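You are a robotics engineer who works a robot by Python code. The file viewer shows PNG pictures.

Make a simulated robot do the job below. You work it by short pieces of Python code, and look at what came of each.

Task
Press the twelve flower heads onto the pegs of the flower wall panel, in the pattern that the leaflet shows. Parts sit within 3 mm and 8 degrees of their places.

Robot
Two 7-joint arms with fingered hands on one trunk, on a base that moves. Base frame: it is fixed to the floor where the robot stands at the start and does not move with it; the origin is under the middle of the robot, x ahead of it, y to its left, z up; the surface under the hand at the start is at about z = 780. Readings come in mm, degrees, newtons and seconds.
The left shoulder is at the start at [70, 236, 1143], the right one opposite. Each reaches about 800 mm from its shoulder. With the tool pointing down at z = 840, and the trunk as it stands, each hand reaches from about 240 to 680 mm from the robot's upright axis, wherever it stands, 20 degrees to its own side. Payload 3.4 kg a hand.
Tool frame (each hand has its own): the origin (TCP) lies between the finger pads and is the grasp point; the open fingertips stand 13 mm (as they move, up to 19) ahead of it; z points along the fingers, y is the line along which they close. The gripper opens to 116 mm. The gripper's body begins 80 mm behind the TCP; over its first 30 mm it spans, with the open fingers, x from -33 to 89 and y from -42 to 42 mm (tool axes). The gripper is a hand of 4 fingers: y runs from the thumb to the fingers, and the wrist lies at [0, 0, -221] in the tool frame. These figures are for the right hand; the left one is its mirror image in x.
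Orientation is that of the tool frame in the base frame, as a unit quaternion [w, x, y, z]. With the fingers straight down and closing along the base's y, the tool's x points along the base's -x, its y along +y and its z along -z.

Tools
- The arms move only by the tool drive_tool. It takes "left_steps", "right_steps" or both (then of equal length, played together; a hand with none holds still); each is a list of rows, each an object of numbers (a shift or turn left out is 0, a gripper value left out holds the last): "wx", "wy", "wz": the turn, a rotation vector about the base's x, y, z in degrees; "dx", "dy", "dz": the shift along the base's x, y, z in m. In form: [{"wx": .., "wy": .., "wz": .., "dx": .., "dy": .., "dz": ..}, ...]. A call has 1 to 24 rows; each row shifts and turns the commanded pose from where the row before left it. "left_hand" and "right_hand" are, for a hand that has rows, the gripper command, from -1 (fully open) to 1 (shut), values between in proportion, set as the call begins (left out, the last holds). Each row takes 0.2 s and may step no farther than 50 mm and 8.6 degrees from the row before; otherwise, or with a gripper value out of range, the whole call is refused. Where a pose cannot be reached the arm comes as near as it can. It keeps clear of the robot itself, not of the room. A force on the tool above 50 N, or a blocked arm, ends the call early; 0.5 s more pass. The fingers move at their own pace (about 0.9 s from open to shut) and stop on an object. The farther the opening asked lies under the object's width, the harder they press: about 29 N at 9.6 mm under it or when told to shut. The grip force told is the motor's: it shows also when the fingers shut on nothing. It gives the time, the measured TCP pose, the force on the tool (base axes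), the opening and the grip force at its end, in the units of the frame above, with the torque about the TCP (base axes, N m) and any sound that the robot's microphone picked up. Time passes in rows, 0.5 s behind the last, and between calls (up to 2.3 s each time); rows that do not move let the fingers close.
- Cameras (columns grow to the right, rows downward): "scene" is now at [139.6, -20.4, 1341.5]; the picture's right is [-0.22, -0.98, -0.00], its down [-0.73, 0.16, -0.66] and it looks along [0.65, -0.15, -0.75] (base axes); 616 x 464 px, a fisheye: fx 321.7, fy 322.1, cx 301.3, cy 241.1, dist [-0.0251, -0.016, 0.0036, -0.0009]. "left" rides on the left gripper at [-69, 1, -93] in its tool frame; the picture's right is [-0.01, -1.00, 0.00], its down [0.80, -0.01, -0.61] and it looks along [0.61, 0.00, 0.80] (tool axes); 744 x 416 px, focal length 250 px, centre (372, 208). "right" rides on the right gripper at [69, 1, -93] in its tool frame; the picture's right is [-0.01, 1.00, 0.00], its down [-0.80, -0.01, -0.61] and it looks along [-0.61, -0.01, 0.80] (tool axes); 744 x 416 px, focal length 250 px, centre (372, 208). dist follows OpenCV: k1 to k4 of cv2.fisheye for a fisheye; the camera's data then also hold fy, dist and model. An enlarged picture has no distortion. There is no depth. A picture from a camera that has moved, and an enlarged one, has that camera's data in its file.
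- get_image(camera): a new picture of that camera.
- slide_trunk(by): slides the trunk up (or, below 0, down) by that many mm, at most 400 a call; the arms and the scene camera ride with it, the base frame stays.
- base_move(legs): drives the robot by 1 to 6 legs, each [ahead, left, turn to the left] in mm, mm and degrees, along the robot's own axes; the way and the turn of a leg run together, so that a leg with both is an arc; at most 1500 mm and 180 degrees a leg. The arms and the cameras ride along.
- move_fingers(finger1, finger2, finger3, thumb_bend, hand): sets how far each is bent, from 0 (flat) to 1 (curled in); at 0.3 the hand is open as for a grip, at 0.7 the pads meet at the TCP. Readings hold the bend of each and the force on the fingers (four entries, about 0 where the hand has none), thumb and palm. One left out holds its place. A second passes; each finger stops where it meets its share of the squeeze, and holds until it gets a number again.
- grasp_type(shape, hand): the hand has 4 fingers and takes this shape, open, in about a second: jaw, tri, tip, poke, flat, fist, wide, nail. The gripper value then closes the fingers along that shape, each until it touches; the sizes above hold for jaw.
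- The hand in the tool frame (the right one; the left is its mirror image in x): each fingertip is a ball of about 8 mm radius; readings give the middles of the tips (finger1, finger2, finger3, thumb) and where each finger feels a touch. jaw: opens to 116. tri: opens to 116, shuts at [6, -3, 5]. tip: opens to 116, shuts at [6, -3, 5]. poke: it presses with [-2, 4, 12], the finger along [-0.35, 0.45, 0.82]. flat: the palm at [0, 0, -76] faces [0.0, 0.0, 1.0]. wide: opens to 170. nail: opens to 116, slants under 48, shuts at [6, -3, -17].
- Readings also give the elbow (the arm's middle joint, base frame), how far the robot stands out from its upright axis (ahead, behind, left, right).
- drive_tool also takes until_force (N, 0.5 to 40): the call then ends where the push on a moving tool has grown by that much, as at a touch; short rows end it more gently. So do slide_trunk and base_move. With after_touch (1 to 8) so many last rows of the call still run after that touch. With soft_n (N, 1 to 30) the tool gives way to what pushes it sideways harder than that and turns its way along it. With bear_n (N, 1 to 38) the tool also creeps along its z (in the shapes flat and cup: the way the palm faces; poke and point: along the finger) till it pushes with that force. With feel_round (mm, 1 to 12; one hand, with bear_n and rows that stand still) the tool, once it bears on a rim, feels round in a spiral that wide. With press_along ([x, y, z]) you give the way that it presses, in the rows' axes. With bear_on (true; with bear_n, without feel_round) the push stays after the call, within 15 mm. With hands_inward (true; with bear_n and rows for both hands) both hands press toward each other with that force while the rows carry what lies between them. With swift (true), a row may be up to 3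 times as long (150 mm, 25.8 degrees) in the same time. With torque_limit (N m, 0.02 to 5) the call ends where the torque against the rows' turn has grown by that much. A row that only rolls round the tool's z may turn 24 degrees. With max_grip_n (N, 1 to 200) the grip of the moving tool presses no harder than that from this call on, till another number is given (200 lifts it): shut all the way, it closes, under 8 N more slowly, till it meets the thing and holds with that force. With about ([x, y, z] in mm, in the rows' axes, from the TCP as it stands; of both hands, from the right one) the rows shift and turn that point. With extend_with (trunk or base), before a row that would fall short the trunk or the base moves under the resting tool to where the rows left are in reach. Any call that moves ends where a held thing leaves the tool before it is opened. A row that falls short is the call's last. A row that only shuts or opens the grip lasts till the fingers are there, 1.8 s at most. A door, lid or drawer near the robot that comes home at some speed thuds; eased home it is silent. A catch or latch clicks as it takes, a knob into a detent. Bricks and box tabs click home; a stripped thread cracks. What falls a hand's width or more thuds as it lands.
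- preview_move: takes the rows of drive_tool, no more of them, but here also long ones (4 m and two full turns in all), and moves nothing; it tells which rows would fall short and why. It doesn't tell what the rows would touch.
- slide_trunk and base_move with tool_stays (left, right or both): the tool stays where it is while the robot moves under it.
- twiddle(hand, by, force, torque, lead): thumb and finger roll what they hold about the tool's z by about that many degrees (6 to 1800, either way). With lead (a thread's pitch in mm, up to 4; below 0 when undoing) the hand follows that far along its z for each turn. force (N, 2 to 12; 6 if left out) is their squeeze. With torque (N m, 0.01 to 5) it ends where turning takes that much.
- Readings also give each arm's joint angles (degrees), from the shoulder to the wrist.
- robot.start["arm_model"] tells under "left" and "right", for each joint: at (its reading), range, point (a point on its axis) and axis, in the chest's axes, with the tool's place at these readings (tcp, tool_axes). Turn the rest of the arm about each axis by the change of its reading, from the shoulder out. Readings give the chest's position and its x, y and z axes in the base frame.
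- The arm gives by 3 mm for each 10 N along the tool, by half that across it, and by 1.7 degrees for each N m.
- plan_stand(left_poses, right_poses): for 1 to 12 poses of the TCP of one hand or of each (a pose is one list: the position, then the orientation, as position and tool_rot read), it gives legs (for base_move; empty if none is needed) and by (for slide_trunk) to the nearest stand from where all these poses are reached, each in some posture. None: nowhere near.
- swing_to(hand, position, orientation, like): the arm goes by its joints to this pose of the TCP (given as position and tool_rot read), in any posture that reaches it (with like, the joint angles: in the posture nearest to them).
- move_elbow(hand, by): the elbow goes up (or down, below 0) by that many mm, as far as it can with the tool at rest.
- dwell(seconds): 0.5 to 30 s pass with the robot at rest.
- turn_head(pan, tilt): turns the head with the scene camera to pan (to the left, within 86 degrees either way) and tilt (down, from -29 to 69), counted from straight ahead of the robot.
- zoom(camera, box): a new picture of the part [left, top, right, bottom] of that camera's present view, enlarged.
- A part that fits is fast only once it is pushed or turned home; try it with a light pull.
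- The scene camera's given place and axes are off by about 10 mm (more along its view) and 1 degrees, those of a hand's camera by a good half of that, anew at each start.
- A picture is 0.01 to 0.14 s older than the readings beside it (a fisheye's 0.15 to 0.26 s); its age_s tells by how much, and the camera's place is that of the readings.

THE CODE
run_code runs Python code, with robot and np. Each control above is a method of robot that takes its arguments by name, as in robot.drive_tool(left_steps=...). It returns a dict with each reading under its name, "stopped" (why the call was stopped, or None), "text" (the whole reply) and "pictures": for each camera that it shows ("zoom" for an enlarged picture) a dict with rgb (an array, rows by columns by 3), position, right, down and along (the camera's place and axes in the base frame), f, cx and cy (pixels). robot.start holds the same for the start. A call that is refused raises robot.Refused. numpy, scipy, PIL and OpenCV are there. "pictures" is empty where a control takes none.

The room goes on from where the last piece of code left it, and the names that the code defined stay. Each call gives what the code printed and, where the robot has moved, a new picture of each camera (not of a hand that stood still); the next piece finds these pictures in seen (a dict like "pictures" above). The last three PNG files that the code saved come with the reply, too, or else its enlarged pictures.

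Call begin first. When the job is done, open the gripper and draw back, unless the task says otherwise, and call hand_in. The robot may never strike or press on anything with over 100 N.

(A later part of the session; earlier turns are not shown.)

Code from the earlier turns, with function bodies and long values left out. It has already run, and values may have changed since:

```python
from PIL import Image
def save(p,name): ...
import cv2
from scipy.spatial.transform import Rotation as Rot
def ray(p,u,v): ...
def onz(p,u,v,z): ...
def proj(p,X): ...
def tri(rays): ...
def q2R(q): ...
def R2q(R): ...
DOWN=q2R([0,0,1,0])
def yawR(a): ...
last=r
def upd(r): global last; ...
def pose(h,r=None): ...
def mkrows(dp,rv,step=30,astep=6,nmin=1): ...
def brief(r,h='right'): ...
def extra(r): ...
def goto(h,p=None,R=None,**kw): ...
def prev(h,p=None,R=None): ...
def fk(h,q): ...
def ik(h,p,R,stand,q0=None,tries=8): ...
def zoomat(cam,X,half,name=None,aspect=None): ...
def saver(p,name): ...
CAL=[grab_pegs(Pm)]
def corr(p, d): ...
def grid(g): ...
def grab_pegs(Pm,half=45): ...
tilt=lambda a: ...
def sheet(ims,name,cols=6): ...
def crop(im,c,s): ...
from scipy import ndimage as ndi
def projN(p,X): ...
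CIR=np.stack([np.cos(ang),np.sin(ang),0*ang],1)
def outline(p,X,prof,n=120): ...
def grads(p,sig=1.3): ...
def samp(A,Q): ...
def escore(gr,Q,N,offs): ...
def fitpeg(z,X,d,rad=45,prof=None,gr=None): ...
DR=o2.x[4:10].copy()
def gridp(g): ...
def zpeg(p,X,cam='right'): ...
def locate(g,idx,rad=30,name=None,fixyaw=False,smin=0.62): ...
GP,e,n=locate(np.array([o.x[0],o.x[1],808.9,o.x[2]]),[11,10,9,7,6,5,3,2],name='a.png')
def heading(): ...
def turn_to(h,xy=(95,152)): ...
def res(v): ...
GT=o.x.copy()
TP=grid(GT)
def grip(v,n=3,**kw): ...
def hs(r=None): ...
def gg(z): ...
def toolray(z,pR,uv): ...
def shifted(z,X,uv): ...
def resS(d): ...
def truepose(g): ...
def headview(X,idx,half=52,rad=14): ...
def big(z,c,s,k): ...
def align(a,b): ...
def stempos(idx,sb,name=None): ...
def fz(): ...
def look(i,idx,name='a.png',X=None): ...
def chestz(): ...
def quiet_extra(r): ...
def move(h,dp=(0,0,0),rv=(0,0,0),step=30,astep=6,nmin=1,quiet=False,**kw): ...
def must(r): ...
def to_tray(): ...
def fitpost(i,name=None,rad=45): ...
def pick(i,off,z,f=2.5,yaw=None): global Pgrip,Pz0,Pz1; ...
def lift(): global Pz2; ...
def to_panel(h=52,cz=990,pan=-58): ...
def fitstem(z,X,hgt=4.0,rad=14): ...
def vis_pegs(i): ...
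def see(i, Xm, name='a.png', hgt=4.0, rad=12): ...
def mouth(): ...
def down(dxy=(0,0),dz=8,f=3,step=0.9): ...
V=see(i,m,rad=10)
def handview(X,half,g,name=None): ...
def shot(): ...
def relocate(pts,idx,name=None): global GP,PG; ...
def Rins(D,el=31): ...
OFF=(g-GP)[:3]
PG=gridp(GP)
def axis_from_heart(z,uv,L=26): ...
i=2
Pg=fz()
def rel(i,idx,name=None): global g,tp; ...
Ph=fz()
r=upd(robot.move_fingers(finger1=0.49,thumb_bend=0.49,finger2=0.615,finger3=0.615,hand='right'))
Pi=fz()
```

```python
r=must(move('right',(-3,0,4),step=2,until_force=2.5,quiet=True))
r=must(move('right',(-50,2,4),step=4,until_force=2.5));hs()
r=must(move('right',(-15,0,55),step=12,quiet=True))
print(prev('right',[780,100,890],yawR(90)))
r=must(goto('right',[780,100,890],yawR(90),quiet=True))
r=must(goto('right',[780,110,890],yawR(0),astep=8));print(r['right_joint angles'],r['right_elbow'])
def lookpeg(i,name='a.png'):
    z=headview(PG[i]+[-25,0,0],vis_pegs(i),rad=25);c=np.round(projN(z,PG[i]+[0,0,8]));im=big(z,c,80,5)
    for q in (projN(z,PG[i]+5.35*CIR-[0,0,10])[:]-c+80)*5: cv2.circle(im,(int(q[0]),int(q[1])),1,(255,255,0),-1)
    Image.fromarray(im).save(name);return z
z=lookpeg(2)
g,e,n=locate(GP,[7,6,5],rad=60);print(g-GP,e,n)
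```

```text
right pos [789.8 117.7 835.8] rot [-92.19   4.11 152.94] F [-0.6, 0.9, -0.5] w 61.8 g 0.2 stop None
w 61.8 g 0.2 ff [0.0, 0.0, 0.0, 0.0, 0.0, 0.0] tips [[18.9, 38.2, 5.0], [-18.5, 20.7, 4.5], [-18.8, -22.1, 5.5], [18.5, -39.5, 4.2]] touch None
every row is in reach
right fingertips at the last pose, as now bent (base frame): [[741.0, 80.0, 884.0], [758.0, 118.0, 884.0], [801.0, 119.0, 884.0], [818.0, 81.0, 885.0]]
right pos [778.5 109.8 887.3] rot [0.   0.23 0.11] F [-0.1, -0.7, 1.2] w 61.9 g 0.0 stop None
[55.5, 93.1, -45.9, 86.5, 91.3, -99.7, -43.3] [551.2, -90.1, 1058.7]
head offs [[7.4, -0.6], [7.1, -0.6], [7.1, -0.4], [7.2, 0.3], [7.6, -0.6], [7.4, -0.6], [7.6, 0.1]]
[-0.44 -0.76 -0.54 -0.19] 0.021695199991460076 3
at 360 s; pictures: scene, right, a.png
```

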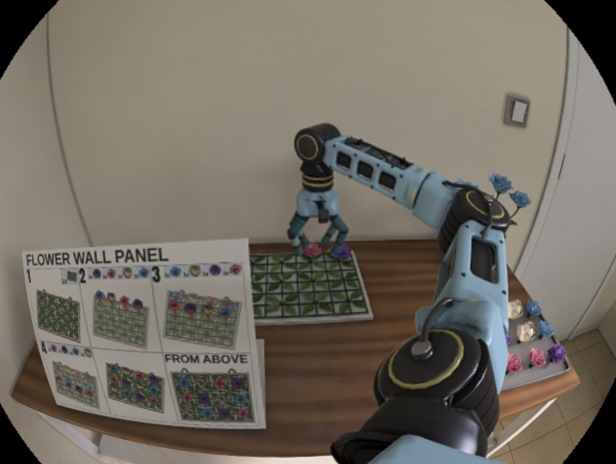

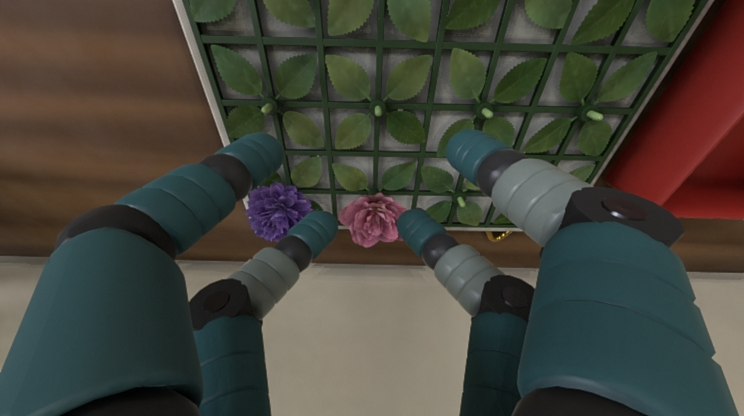

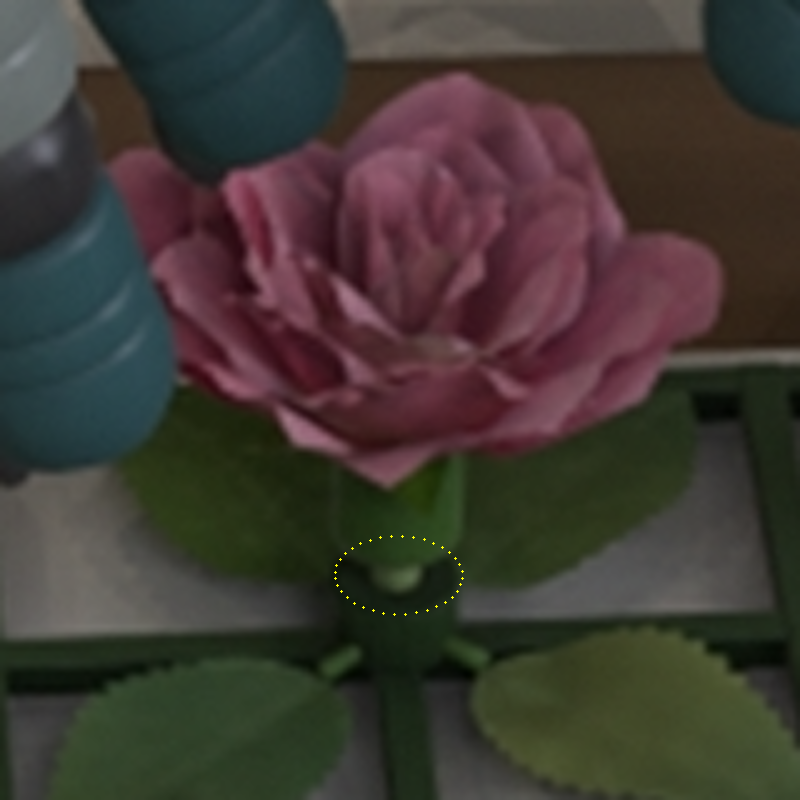

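```python
def press(i,top,yaw=0,fmax=14,shape=True):
    # top: height of the flower's top above its socket mouth
    R=yawR(yaw);zc=PG[i][2]-4.5+top+14;t=PG[i]+OFF-R.apply([1.5,4,0])
    p,_=pose('right')
    if p[2]<zc+18: must(goto('right',[p[0],p[1],zc+20],step=8,quiet=True,until_force=3))
    if shape: r=upd(robot.grasp_type(shape='poke',hand='right'))
    must(goto('right',[t[0],t[1],zc+18],R,step=20,quiet=True))
    r=goto('right',[t[0],t[1],zc-6],R,step=2,until_force=3,quiet=True);hs();z0=pose('right')[0][2]
    r=move('right',(0,0,-14),step=0.9,until_force=fmax);hs();print('sank',z0-pose('right')[0][2],'touch z - expected',z0-zc)
    return r
OFF=np.array([-0.4,-0.6,-0.5])
r=press(2,37)
z=lookpeg(2)
```

```text
["stopped in row 13 (right hand): the force on the tool changed by as much as was asked; the commanded pose now lies on the row's line, as far along as the tool got"]
right pos [838.4 110.  860.2] rot [ 0.23 -0.11  0.  ] F [0.1, 0.1, 0.6] w 0.1 g 0.1 stop stopped in row 13 (right hand): the force on the tool changed by as much as was asked; the commanded pose now lies on the row's line, as far along as the tool got
w 0.1 g 0.1 ff [0.1, 0.0, 0.1, 0.0, 1.0, 0.1] tips [[18.9, 12.5, -21.5], [-19.0, 12.9, -21.1], [-18.6, -12.0, -21.6], [1.5, 1.3, 6.3]] touch [None, None, None, [1.7, -1.0, 15.8]]
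['heard: snap', "stopped in row 16 (right hand): the force on the tool changed by as much as was asked; the commanded pose now lies on the row's line, as far along as the tool got"]
right pos [837.7 110.1 853.1] rot [ 0.23 -0.23  0.  ] F [1.5, -0.3, 3.8] w 0.1 g 0.1 stop stopped in row 16 (right hand): the force on the tool changed by as much as was asked; the commanded pose now lies on the row's line, as far along as the tool got
w 0.1 g 0.1 ff [0.0, 0.0, 0.1, 0.1, 4.0, 0.0] tips [[18.9, 12.5, -21.5], [-19.0, 12.9, -21.1], [-18.6, -12.0, -21.6], [0.3, -0.2, 6.4]] touch [None, None, None, [2.0, -1.7, 16.1]]
sank 7.100000000000023 touch z - expected 0.6219390869017616
head offs [[6.5, -0.6], [6.3, -0.8], [6.1, -0.6], [6.1, -0.1], [6.7, -0.8], [6.3, -0.6], [6.3, -0.2]]
at 370 s; pictures: scene, right, a.png
```

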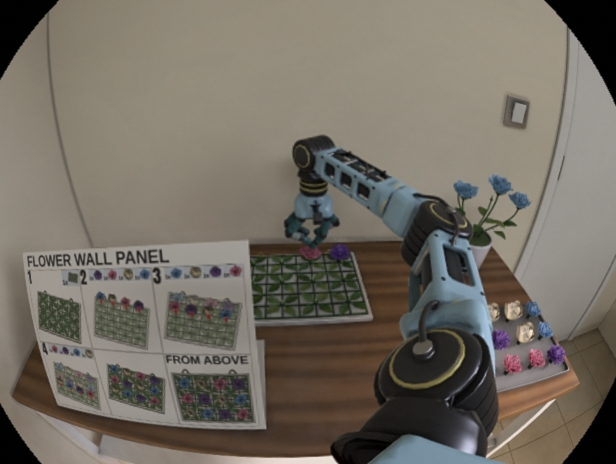

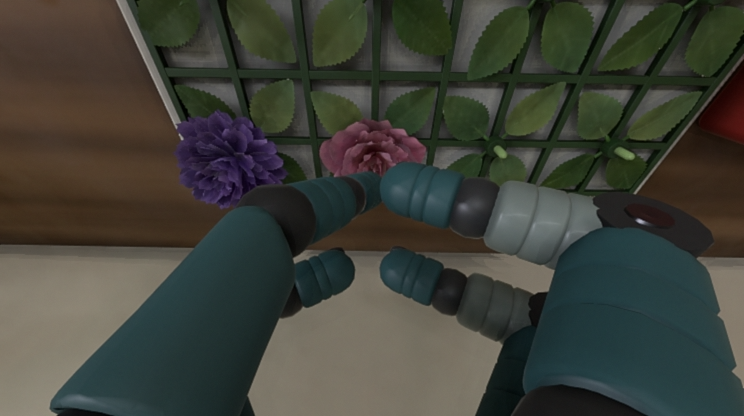

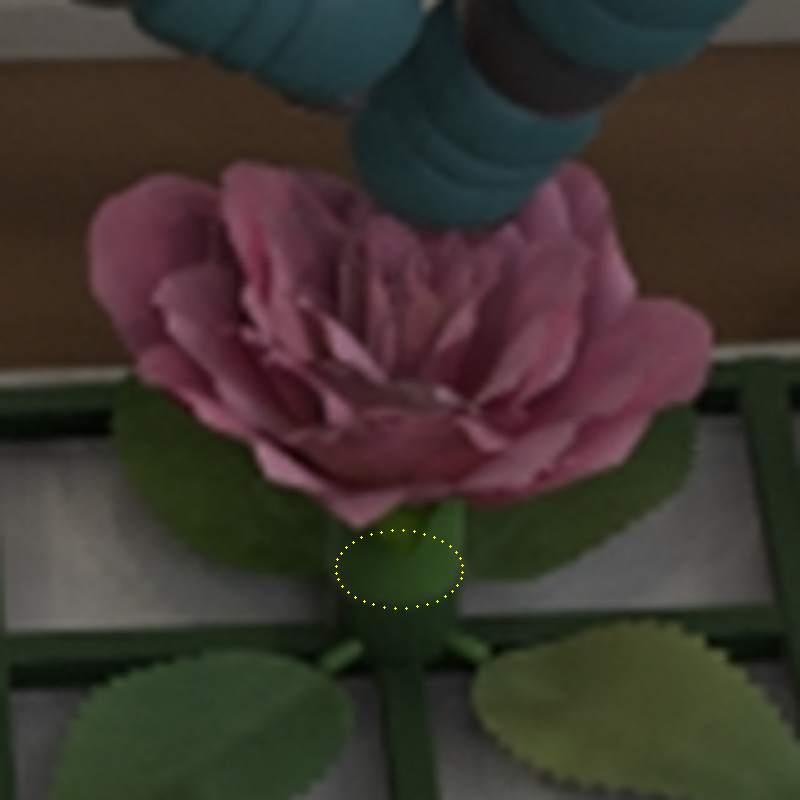

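```python
DONE=[3,2]
def unpress():
    must(move('right',(0,0,40),step=10,quiet=True));upd(robot.grasp_type(shape='jaw',hand='right'))
unpress()
ZB=788.8
def fitpost(i,name=None,rad=45):
    p=robot.get_image(camera='right')['pictures']['right'];X=TP[i].copy();X[2]=ZB
    z=zpeg(p,X);c=corr(z,DR);Q,N=outline(c,X,[(5.85,0),(5.85,-0.01)])
    I=np.log(np.asarray(z['rgb']).astype(np.float32).mean(-1)+15)
    gx=ndi.gaussian_filter(I,1.2,order=(0,1));gy=ndi.gaussian_filter(I,1.2,order=(1,0))
    def sc(offs):
        QQ=Q[None]+offs[:,None]-0.5
        return np.tanh(-(samp(gx,QQ)*N[None,:,0]+samp(gy,QQ)*N[None,:,1])/0.04).mean(1)
    a=np.arange(-rad,rad+.1,1.);offs=np.stack(np.meshgrid(a,a),-1).reshape(-1,2);s=sc(offs);o=offs[s.argmax()]
    if name:
        im=np.asarray(z['rgb']).astype(np.uint8).copy()
        for q in (Q+o)[::3]: cv2.circle(im,(int(q[0]),int(q[1])),1,(255,0,0),-1)
        Image.fromarray(crop(im,Q.mean(0)+o,110)).save(name)
    return onz(c,*(projN(c,X)+o),ZB)-X,round(float(s.max()),2)
to_tray()
r=upd(robot.drive_tool(right_steps=[{}],right_hand=0.1,max_grip_n=10))
r=goto('right',[TP[4][0]+5,TP[4][1],885],yawR(GT[3]))
print(fitpost(0),fitpost(4,'a.png'))
r=goto('right',[TP[2][0],TP[2][1]-1.5,880],yawR(GT[3]));print(r['right_joint angles'],r['right_elbow'])
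save(fz(),'b.png')
```

```text
base [95.0, 151.8, 2.0] None []
[64.4, 136.0, -66.9, 132.4, 106.5, -81.3, -51.5] [24.8, -294.9, 1230.9]
right pos [ 528.1 -172.9  884. ] rot [ 0.    0.   -5.96] F [0.6, -0.6, 0.2] w 52.0 g 0.0 stop None
(array([-0.02, -1.62,  0.  ]), 0.87) (array([-0.16, -1.29,  0.  ]), 0.97)
right pos [ 582.3 -317.8  881.6] rot [ 0.    0.   -5.96] F [-0.3, 0.8, -0.6] w 52.0 g 0.1 stop None
[57.4, 73.5, -56.5, 82.7, 81.0, -90.7, -75.7] [273.3, -330.5, 1103.0]
at 388 s; pictures: scene, right, left, a.png, b.png
```

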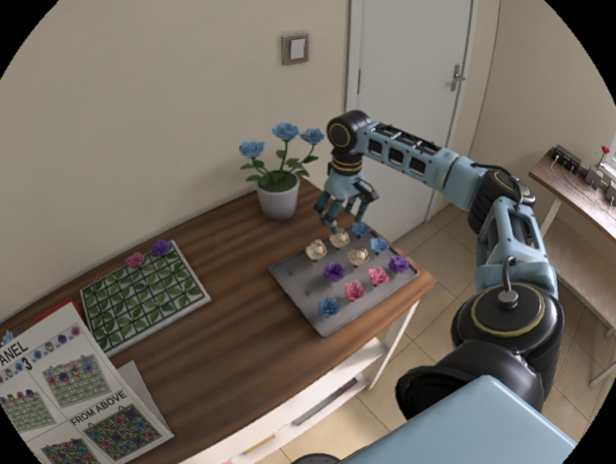

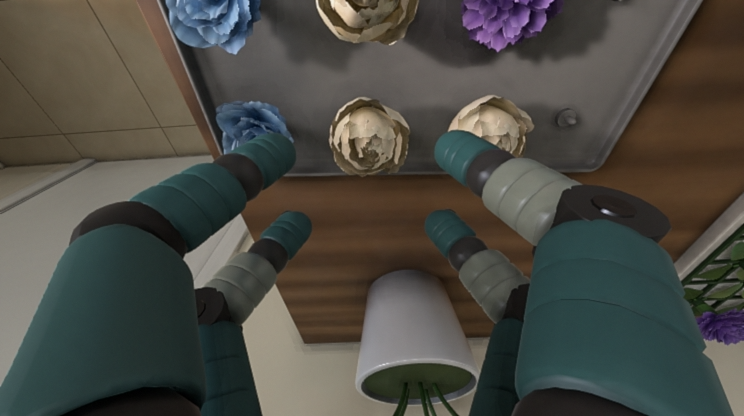

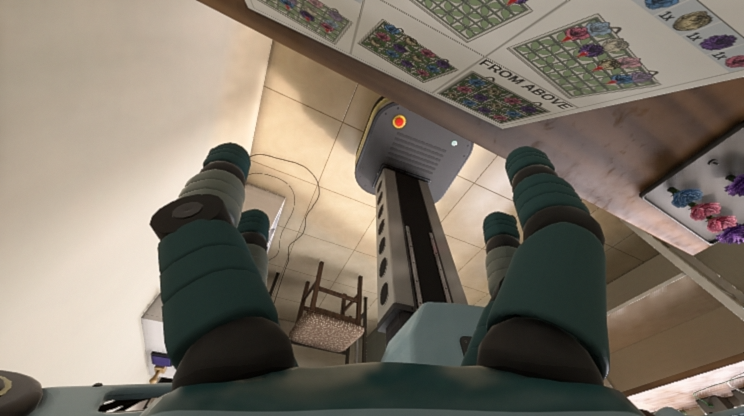

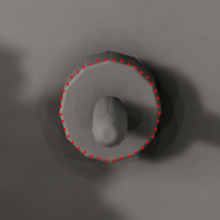

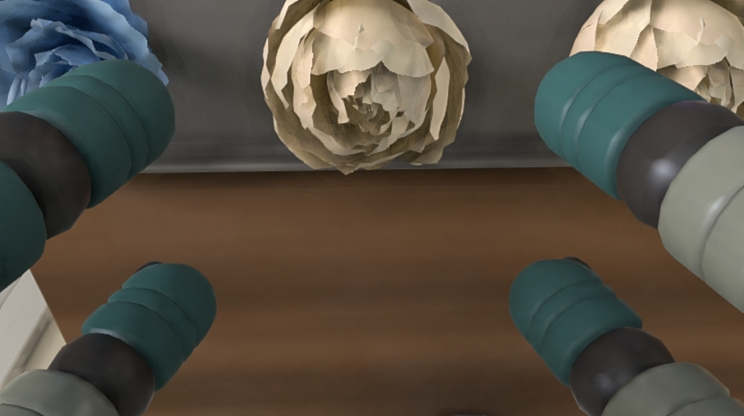

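```python
TOFF=np.array([-0.1,-1.4])
def lower(i,h,yaw=None):
    global Pz0
    R=yawR(GT[3] if yaw is None else yaw);t=TP[i][:2]+TOFF
    must(goto('right',[t[0],t[1],ZB+62],R,step=15,quiet=True))
    r=goto('right',[t[0],t[1],ZB+h+4.5],R,step=5,until_force=3);print('ff',r['right_finger forces'])
    Pz0=fz();return r
def touch(f=1.5):
    r=upd(robot.drive_tool(right_steps=[{}],right_hand=0.75,max_grip_n=f));hs()
    for k in range(3):
        ff=np.array(r['right_finger forces'])[[0,1,2,4]]
        if (ff>0.25).sum()>=3 and r['right_grip_force']>0.6*f:break
        r=upd(robot.dwell(seconds=0.6));hs()
def freeze(extra_mm=0.8):
    global Pz1,Pgrip,BN
    y=np.abs(np.array(last['right_fingertips'])[:,1]);BN=0.3+(66-y+extra_mm)/145
    r=upd(robot.move_fingers(finger1=float(BN[0]),finger2=float(BN[1]),finger3=float(BN[2]),thumb_bend=float(BN[3]),hand='right'));hs();print(BN,r['right_bend'])
    Pgrip=pose('right');Pz1=fz()
r=lower(2,26)
touch();Pt=fz();freeze()
sheet([gg(z) for z in (Pz0,Pt,Pz1)],'a.png',3)
```

```text
right pos [ 579.7 -318.4  820.2] rot [ 0.   0.  -5.5] F [0.2, -0.4, 0.0] w 52.0 g 0.0 stop None
ff [0.1, 0.0, 0.0, 0.1, 0.0, 0.0]
w 22.1 g 1.3 ff [0.6, 1.9, 1.0, 0.0, 1.5, 0.0] tips [[19.1, 17.7, 3.6], [-18.9, 21.2, 5.4], [-18.6, -19.3, 5.4], [17.7, -18.9, 3.5]] touch [[12.8, 13.7, 3.3], [-15.5, 15.0, 2.5], [-14.0, -13.8, 3.3], [14.5, -14.3, 3.3]]
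w 22.0 g 1.0 ff [0.3, 0.9, 0.0, 0.1, 0.9, 0.0] tips [[19.5, 19.2, 5.1], [-19.2, 22.4, 4.4], [-19.5, -20.2, 4.4], [17.1, -17.3, 4.7]] touch [[13.3, 14.1, 2.2], [-15.3, 15.6, 2.3], None, [14.2, -12.8, 2.8]]
[0.64 0.61 0.63 0.63] [0.63, 0.6, 0.62, 0.63]
at 393 s; pictures: scene, right, a.png
```

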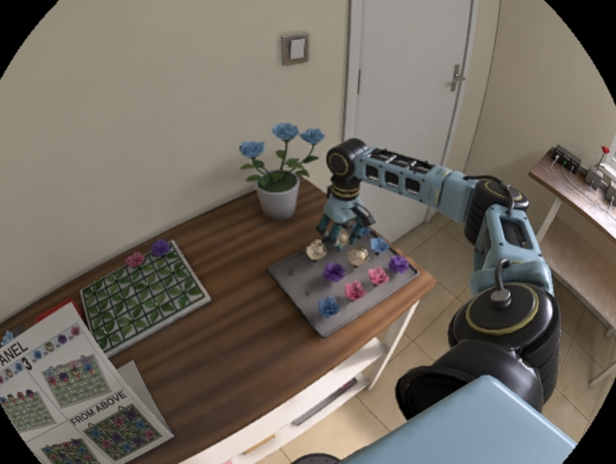

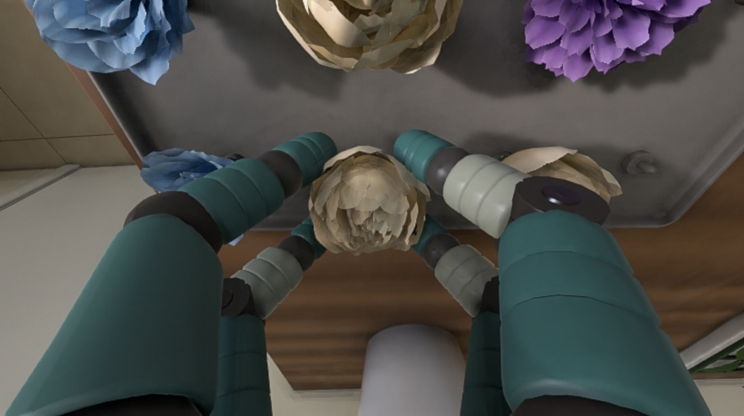

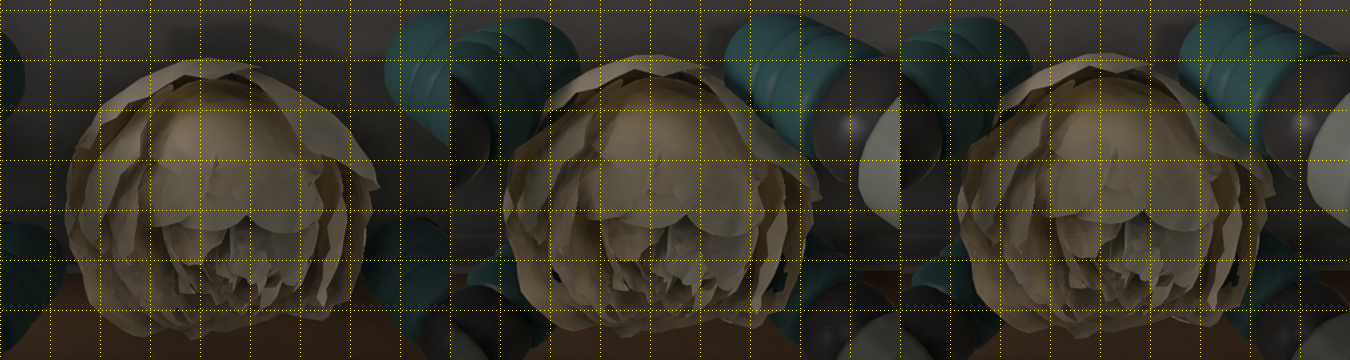

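```python
def setf(B):
    global BN
    BN=np.array(B);r=upd(robot.move_fingers(finger1=float(BN[0]),finger2=float(BN[1]),finger3=float(BN[2]),thumb_bend=float(BN[3]),hand='right'));hs();return r
r=setf(BN+np.array([0.006,0.008,0.014,0.005]));Pgrip=pose('right');Pz1=fz()
gp0=fitpost(0);print('post0 from grip pose',gp0)
def lift():
    global Pz2
    r=move('right',(0,0,14),step=3.5,quiet=True);r=move('right',(0,0,58),step=14);hs()
    Pz2=fz();sheet([gg(z) for z in (Pz0,Pz1,Pz2)],'a.png',3)
lift()
print(fitpost(2,'b.png'),fitpost(0),Pgrip[0])
```

```text
w 21.1 g 1.5 ff [0.7, 0.8, 0.3, 0.0, 1.0, 0.0] tips [[19.1, 18.5, 5.2], [-19.2, 21.3, 4.6], [-19.5, -20.2, 4.4], [17.1, -17.3, 4.7]] touch [[14.2, 13.0, 2.7], [-14.4, 16.0, 3.5], [-14.4, -13.7, 3.6], [13.5, -14.2, 2.5]]
post0 from grip pose (array([ 0.33, -2.17,  0.  ]), 0.66)
right pos [ 579.2 -317.8  892.3] rot [ 0.   0.  -5.5] F [-0.2, 0.1, 0.3] w 20.9 g 0.9 stop None
w 20.9 g 0.9 ff [0.6, 0.8, 0.4, 0.1, 0.9, 0.0] tips [[19.1, 18.5, 5.2], [-19.2, 21.3, 4.6], [-19.5, -20.2, 4.4], [17.1, -17.3, 4.7]] touch [[12.3, 13.6, 3.0], [-15.5, 15.5, 3.2], [-13.7, -13.3, 3.9], [14.4, -14.3, 3.1]]
(array([ 0.9 , -0.86,  0.  ]), 0.97) (array([ 1.59, -1.29,  0.  ]), 0.88) [ 579.6 -318.4  820.3]
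at 397 s; pictures: scene, right, a.png, b.png
```

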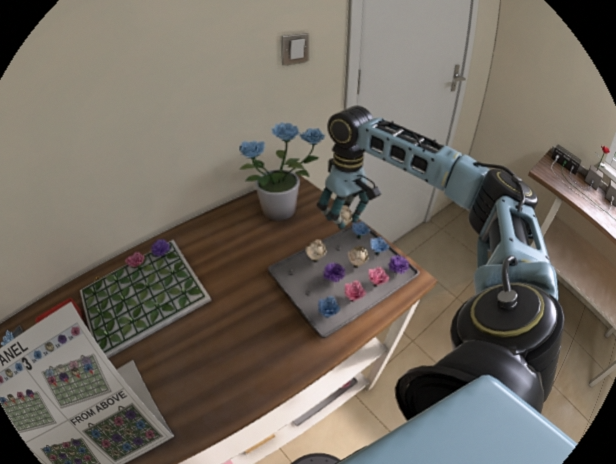

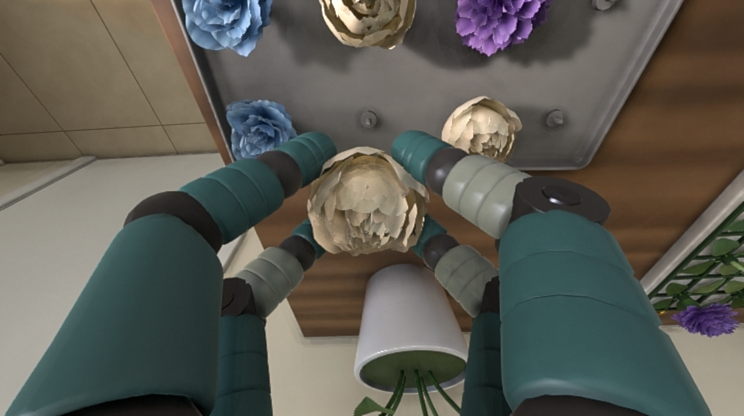

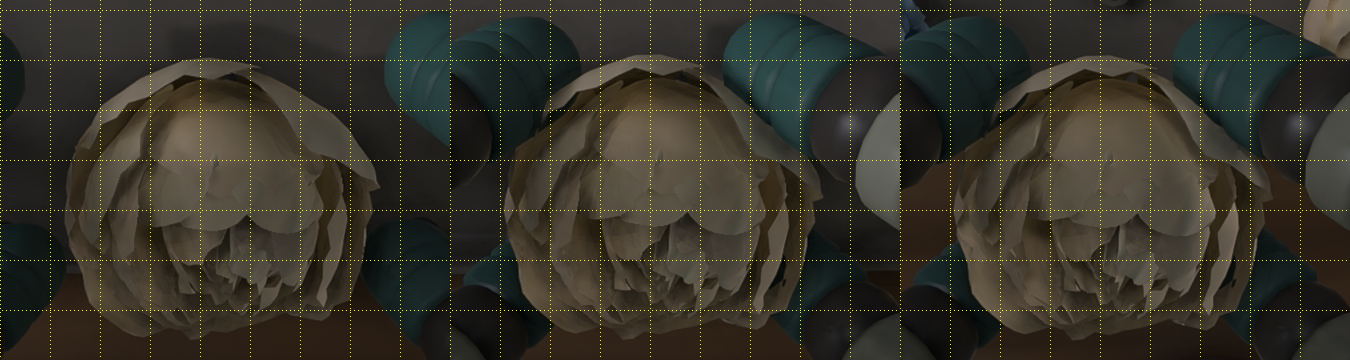

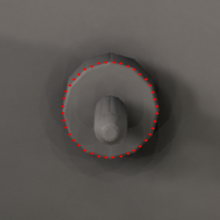

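```python
def soft(r):
    if r['stopped'] and 'held thing' not in r['stopped']: raise RuntimeError(r['stopped'])
    return r
def go(p,R=None,**kw):
    for k in range(3):
        r=soft(goto('right',p,R,quiet=True,**kw))
        if not r['stopped']:return r
        hs()
    raise RuntimeError('held thing')
def to_panel(h=52,cz=1040,pan=-58):
    a=np.radians(heading()-61)
    go([95+525*np.cos(a),152+525*np.sin(a),925],yawR(heading()-35),step=30)
    r=soft(turn_to(h))
    if abs(heading()-h)>3: r=soft(turn_to(h))
    go([740,70,905],yawR(0),step=30)
    for k in range(2):
        if abs(chestz()-cz)>15: soft(upd(robot.slide_trunk(by=float(cz-chestz()),tool_stays='right')))
    upd(robot.turn_head(pan=pan,tilt=34));hs();print(last['right_joint angles'],last['right_elbow'],last['clock'])
sb=np.array([-0.65,-1.1,31.5]);i=1
to_panel()
g,e,n=locate(GP,[11,10,9],rad=60);print('panel check',g-GP,e,n)
Pz3=fz();sheet([gg(z) for z in (Pz2,Pz3)],'b.png',2)
```

```text
base [96.0, 147.3, 50.9] None ['right_touch: [[13.0, 11.3, 2.3], [-15.4, 15.4, 3.5], [-13.9, -14.4, 3.8], [13.7, -13.4, 3.7]]']
w 20.6 g 0.9 ff [0.3, 0.8, 0.3, 0.0, 0.7, 0.0] tips [[19.0, 16.8, 4.7], [-19.2, 21.3, 4.6], [-18.8, -18.8, 5.0], [17.8, -17.8, 5.0]] touch [[12.6, 12.0, 3.6], [-15.0, 15.5, 3.2], [-13.6, -13.8, 3.9], [13.6, -12.9, 2.9]]
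[55.0, 103.7, -46.5, 97.0, 99.0, -97.8, -42.6] [515.0, -134.1, 1079.7] 406.4
panel check [ 0.26 -2.09 -0.72  0.02] 0.036371383163802284 3
at 406 s; pictures: scene, right, left, b.png
```

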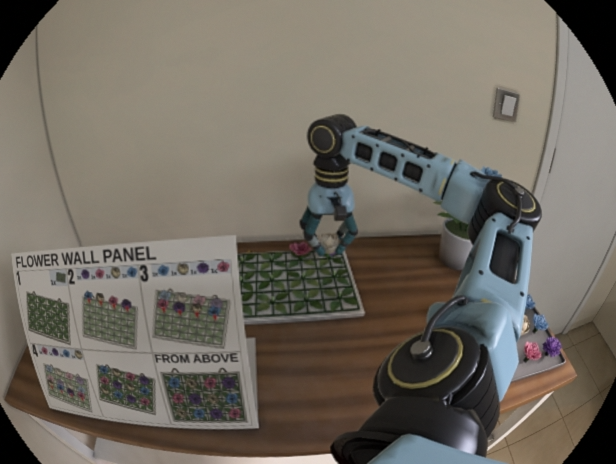

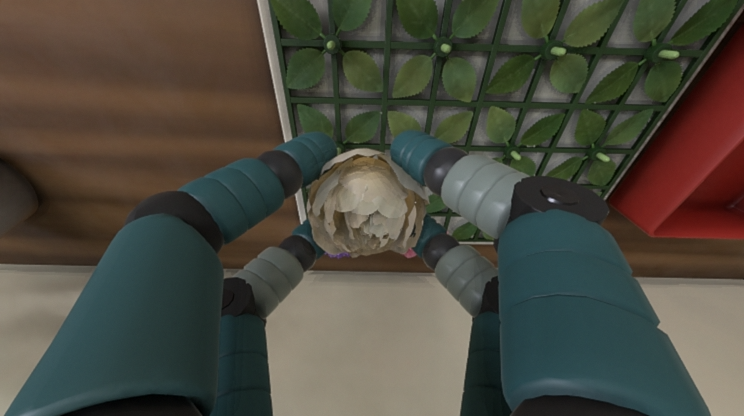

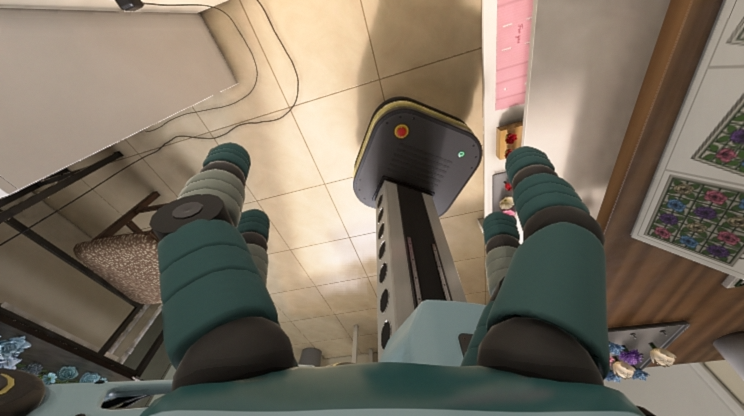

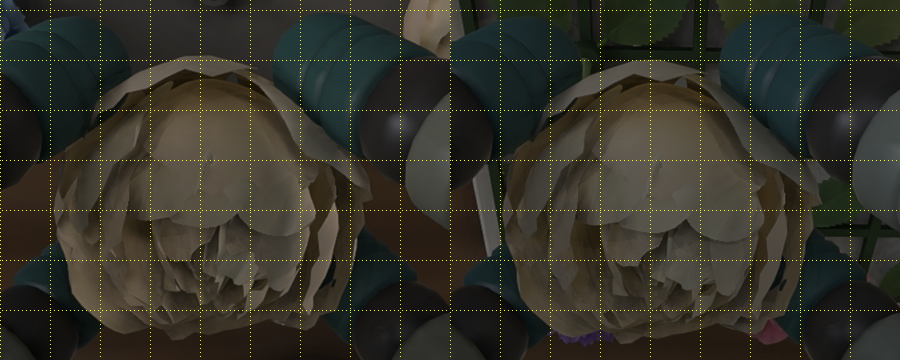

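```python
def handpegs(maxn=3):
    p=corr(robot.get_image(camera='right')['pictures']['right'],DR);out=[]
    for j in range(12):
        if j in DONE:continue
        if (PG[j]-p['position'])@p['along']<30:continue
        u=projN(p,PG[j]+OFF-[0,0,5])
        if 25<u[0]<720 and (14<u[1]<118 or (14<u[1]<172 and (u[0]>560 or u[0]<165))): out.append((abs(u[0]-372),j))
    return [j for _,j in sorted(out)[:maxn]]
def truep(idx=None,name=None):
    global g,OFF
    idx=idx if idx is not None else handpegs()
    if idx:
        g0=GP.copy();g0[:3]+=OFF
        g,e,n=locate(g0,idx,rad=50,fixyaw=True,name=name)
        print('pegs',idx,'off',(g-GP)[:3],'res %.2f n %d'%(e,n))
        if n and e<0.3: return truepose(g)
    p,R=pose('right');print('no pegs: by readings');return p-OFF,R
def measure(yaws=(0,-90),spot=(745,0,862),name='a.png',rad=16):
    global sb,MV
    rays=[];ims=[];MV=[]
    for a in yaws:
        R=yawR(a);go(np.array(spot)+OFF-R.apply([0,0,sb[2]]),R,astep=7)
        tp=truep();X=tp[0]+tp[1].apply(sb)
        z=headview((np.array(spot)+[0,60,-40]),vis_pegs(-1),rad=25)
        uv,s,Q=fitstem(z,X,5.0,rad);rays.append(toolray(z,tp,uv));MV.append((z,tp,uv))
        c=np.round(uv-[0,20]);im=big(z,c,55,6)
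        for q in ((Q-c+55)*6)[::2]: cv2.circle(im,(int(q[0]),int(q[1])),1,(255,0,0),-1)
        ims.append(im);print('score %.2f'%s)
    sheet(ims,name,len(ims));s2,e=tri(rays);print('socket was',sb,'now',s2,np.round(e,2));sb=s2
OFF=np.array([0.2,-1.8,-0.7])
measure()
```

```text
pegs [11, 10, 5] off [-0.62 -2.78 -0.31] res 0.02 n 3
head offs [[6.1, -0.6], [6.1, 0.1], [6.3, -0.6], [6.3, -0.1]]
score 0.82
pegs [7, 11] off [ 0.79 -1.27  0.11] res 0.02 n 2
head offs [[6.3, -0.8], [6.1, -0.2], [6.5, -1.2], [6.5, -0.4]]
score 0.95
socket was [-0.65 -1.1  31.5 ] now [-2.38 -0.15 30.79] [1.86 1.86]
at 411 s; pictures: scene, right, a.png
```

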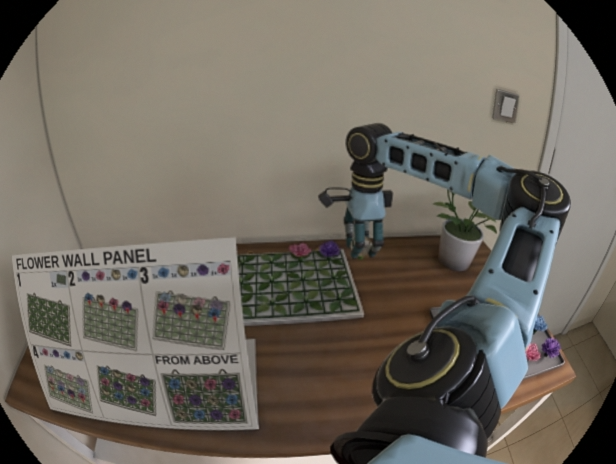

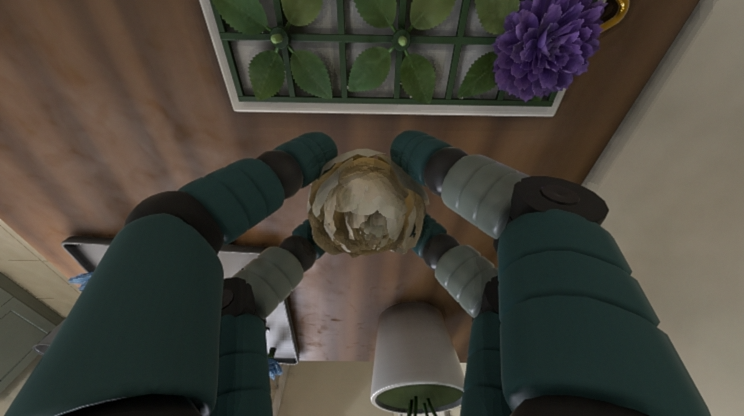

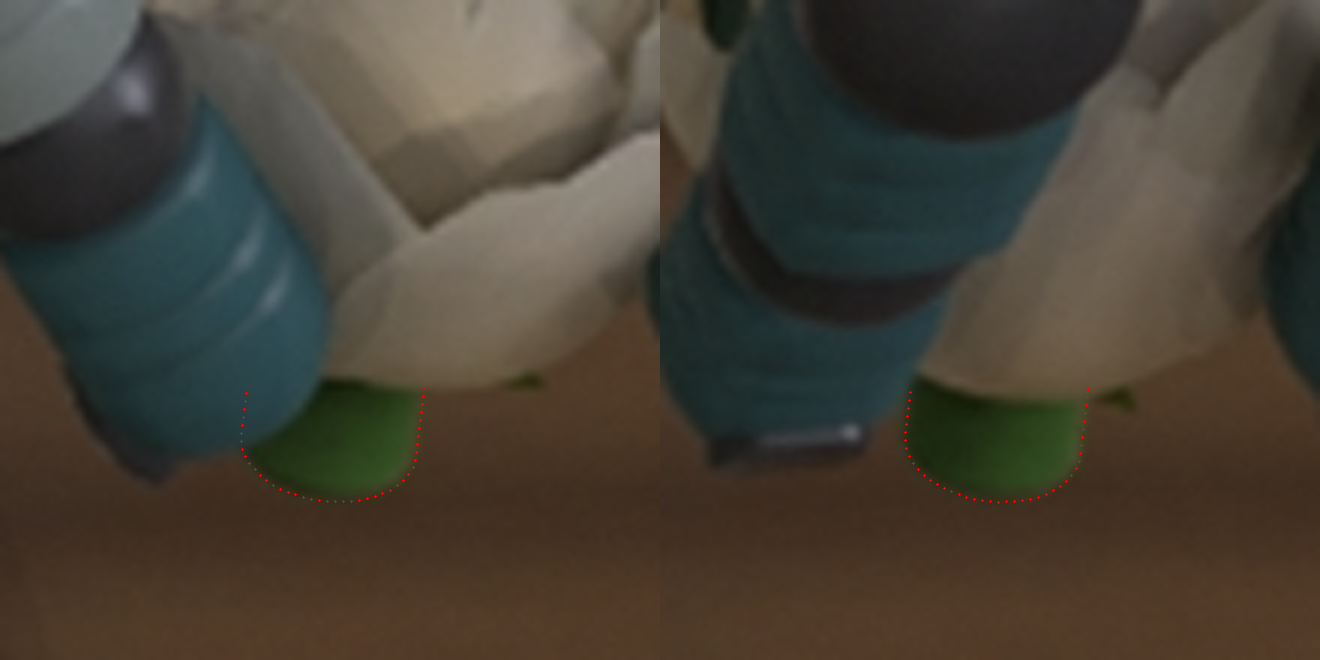

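```python
for z,tp_,uv in MV:
    o_,d_=ray(z,*uv);X=tp_[0]+tp_[1].apply([-0.65,-1.1,31.5]);v=np.r_[d_[:2]/np.linalg.norm(d_[:2]),0];rt=np.array([v[1],-v[0],0]);up=np.cross(rt,d_);e=o_+d_*((X-o_)@d_)-X
    print(tp_[0],(tp_[1]*DOWN.inv()).as_rotvec(degrees=True),'right %.2f up %.2f'%(e@rt,e@up),uv,z['position'])
def campose(p):
    A=np.array([p['right'],p['down'],p['along']],float).T;U,_,Vt=np.linalg.svd(A);return np.array(p['position'],float),U@Vt
pn=robot.get_image(camera='right')['pictures']['right'];cp,cA=campose(pn);p,R=pose('right')
print('mount now',R.inv().apply(cp-p))
ms=[];Rs=[]
for c in CAL:
    cp,cA=campose(c['full']);p,R=c['pose'];ms.append(R.inv().apply(cp-p));Rs.append(R.inv()*Rot.from_matrix(cA))
print(np.array(ms));MT=np.median(ms[1:],0);MR=Rot.concatenate(Rs[1:]).mean()
def tcp_of(p):
    cp,cA=campose(p);R=Rot.from_matrix(cA)*MR.inv();return cp-R.apply(MT),R
print(tcp_of(pn)[0],pose('right')[0],(tcp_of(pn)[1]*pose('right')[1].inv()).as_rotvec(degrees=True))
Pz4=fz();sheet([gg(z) for z in (Pz3,Pz4)],'b.png',2)
```

```text
[746.42   1.58 893.61] [-0.11  0.11 -0.11] right -0.51 up -0.25 [490.66 208.32] [ 224.47  184.77 1270.4 ]
[745.01   0.57 891.89] [ -0.38   0.13 -90.16] right 2.24 up 3.06 [502.31 209.26] [ 224.47  184.77 1273.5 ]
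mount now [ 68.34   0.58 -92.8 ]
[[ 68.09   1.3  -91.  ]
 [ 68.77   1.14 -91.43]
 [ 69.72   1.84 -91.39]
 [ 69.89   1.29 -93.76]
 [ 68.31   0.74 -92.42]
 [ 68.31   0.74 -92.42]
 [ 69.36  -1.77 -91.76]
 [ 69.41   0.31 -92.63]
 [ 69.11   1.52 -92.8 ]
 [ 70.25   0.22 -93.13]
 [ 70.32   1.43 -93.22]]
[745.3   -1.74 892.28] [745.8  -0.7 892. ] [ 0.    0.08 -0.01]
at 411 s; pictures: b.png
```

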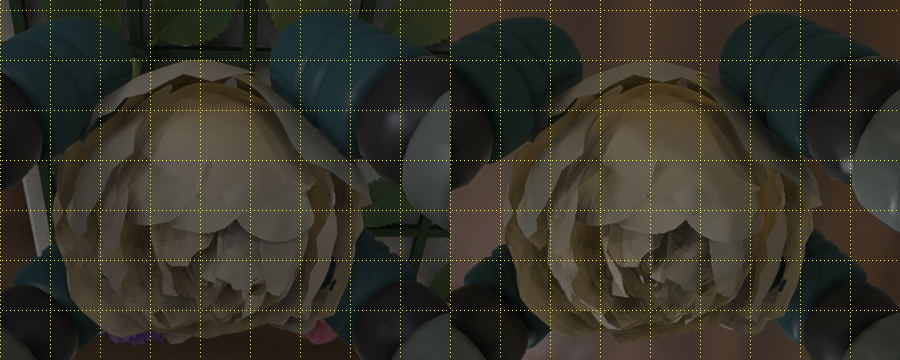

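```python
MT=np.array([69.2,0.9,-92.6])
_locate=locate
def locate(g,idx,**kw):
    global LASTP
    LASTP=robot.get_image(camera='right')['pictures']['right']
    return _locate(g,idx,**kw)
def truepose(g):
    p,R=tcp_of(LASTP);return p-(gridp(g).mean(0)-gridp(GP).mean(0)),R
pa=robot.get_image(camera='right')['pictures']['right'];zb=zpeg(pa,PG[7]);print(pa['position'],zb['position'])
def measure(yaws=(0,-90),spot=(745,0,862),name='a.png',rad=16,first_here=False):
    global sb,MV
    rays=[];ims=[];MV=[]
    for k,a in enumerate(yaws):
        R=yawR(a)
        if not(first_here and k==0): go(np.array(spot)+OFF-R.apply([0,0,sb[2]]),R,astep=7)
        tp=truep();X=tp[0]+tp[1].apply(sb)
        z=headview((np.array(spot)+[0,60,-40]),vis_pegs(-1),rad=25)
        uv,s,Q=fitstem(z,X,5.0,rad);rays.append(toolray(z,tp,uv));MV.append((z,tp,uv))
        c=np.round(uv-[0,20]);im=big(z,c,55,6)
        for q in ((Q-c+55)*6)[::2]: cv2.circle(im,(int(q[0]),int(q[1])),1,(255,0,0),-1)
        ims.append(im);print('score %.2f'%s)
    sheet(ims,name,len(ims));s2,e=tri(rays);print('socket was',sb,'now',s2,np.round(e,2));sb=s2
measure(yaws=(-90,0),first_here=True)
```

```text
[747.1  67.9 984.6] [747.1  67.9 984.6]
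pegs [7, 11] off [ 0.79 -1.27  0.11] res 0.02 n 2
head offs [[6.3, -0.8], [6.1, -0.3], [6.5, -1.2], [6.5, -0.4]]
score 0.95
pegs [11, 10, 5] off [-0.54 -2.58 -0.36] res 0.02 n 3
head offs [[6.3, -0.8], [6.1, -0.1], [6.3, -1.0], [6.5, -0.4]]
score 0.82
socket was [-2.38 -0.15 30.79] now [-2.4   0.86 30.08] [0.61 0.61]
at 414 s; pictures: scene, right, a.png
```

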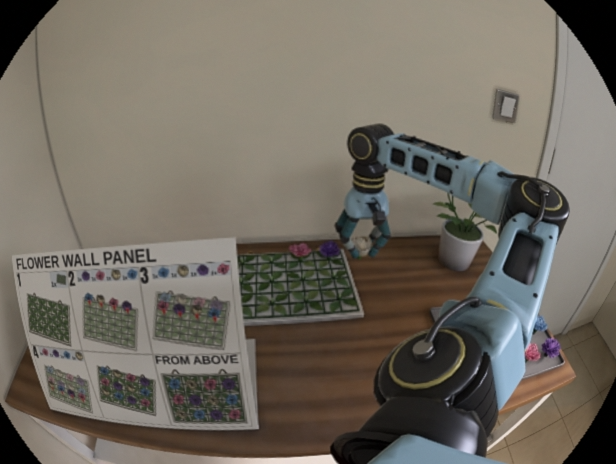

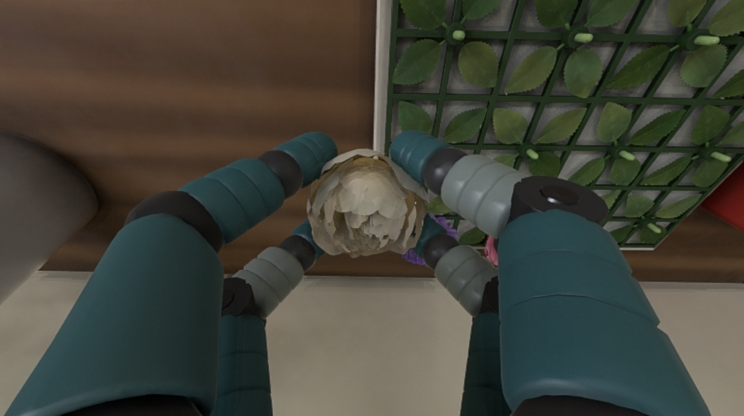

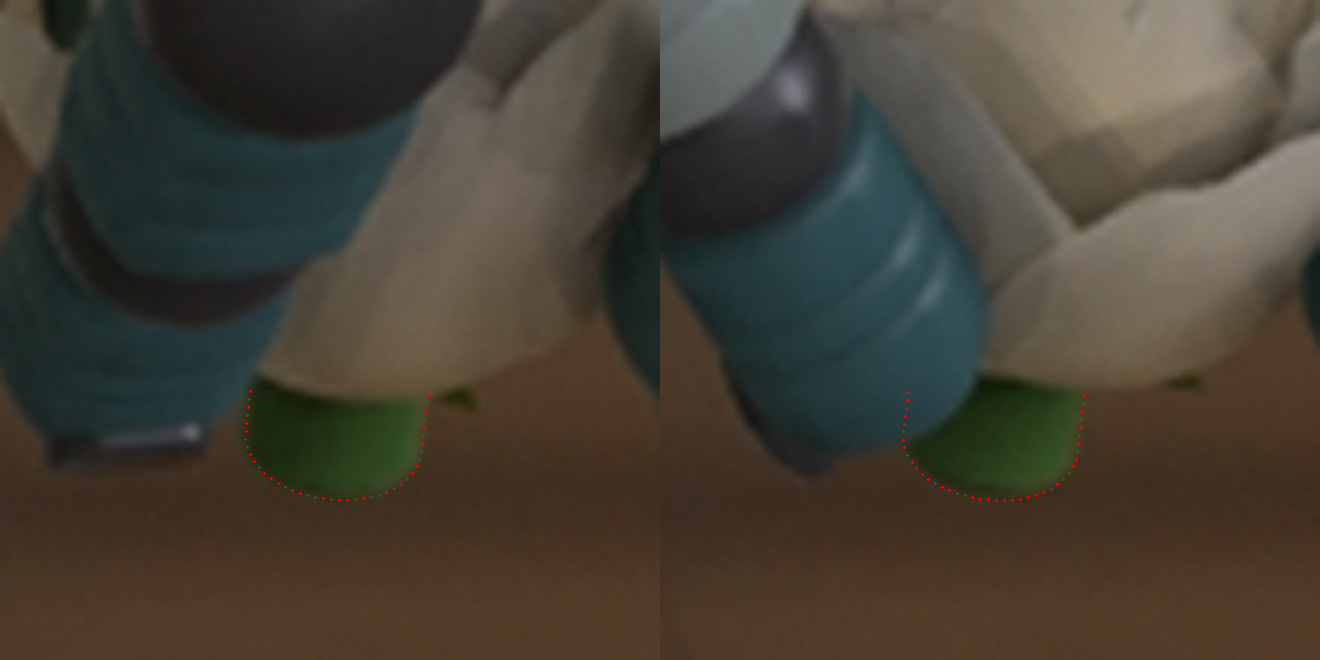

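```python
def hover(i,R=None,hgt=5):
    R=R or yawR(0)
    go(PG[i]+OFF+[0,0,48]-R.apply(sb),R,step=25)
    tp=truep();d=tp[0]+tp[1].apply(sb)-PG[i];print('mouth rel tip',d)
    soft(move('right',(-d[0],-d[1],hgt-d[2]),step=8,until_force=3,quiet=True))
def check(i,idx=None,name='a.png',rad=8,head=True):
    global TPn,V
    TPn=truep(idx);m=TPn[0]+TPn[1].apply(sb);print('mouth rel tip (hand cam)',m-PG[i])
    if head: V=see(i,m,name,rad=rad)
    return m-PG[i]
hover(1);hs()
d=check(1)
```

```text
no pegs: by readings
mouth rel tip [ 0.01 -0.33 46.23]
w 20.2 g 0.5 ff [0.2, 0.6, 0.4, 0.1, 0.6, 0.1] tips [[19.0, 16.8, 4.7], [-19.2, 21.3, 4.6], [-18.8, -18.8, 5.0], [17.8, -17.8, 5.0]] touch [None, [-15.4, 16.7, 3.5], [-14.3, -13.8, 4.1], [14.0, -13.0, 2.2]]
no pegs: by readings
mouth rel tip (hand cam) [-1.59  0.63  5.74]
head offs [[6.9, -1.0], [6.9, -0.8], [7.4, -1.2], [6.9, -1.0], [7.1, -0.6]]
stem score 0.91 right 0.88 up 1.20  el 36.5 at the expected height: [ 0.43 -0.25  5.74] z 5.74
at 418 s; pictures: scene, right, a.png
```

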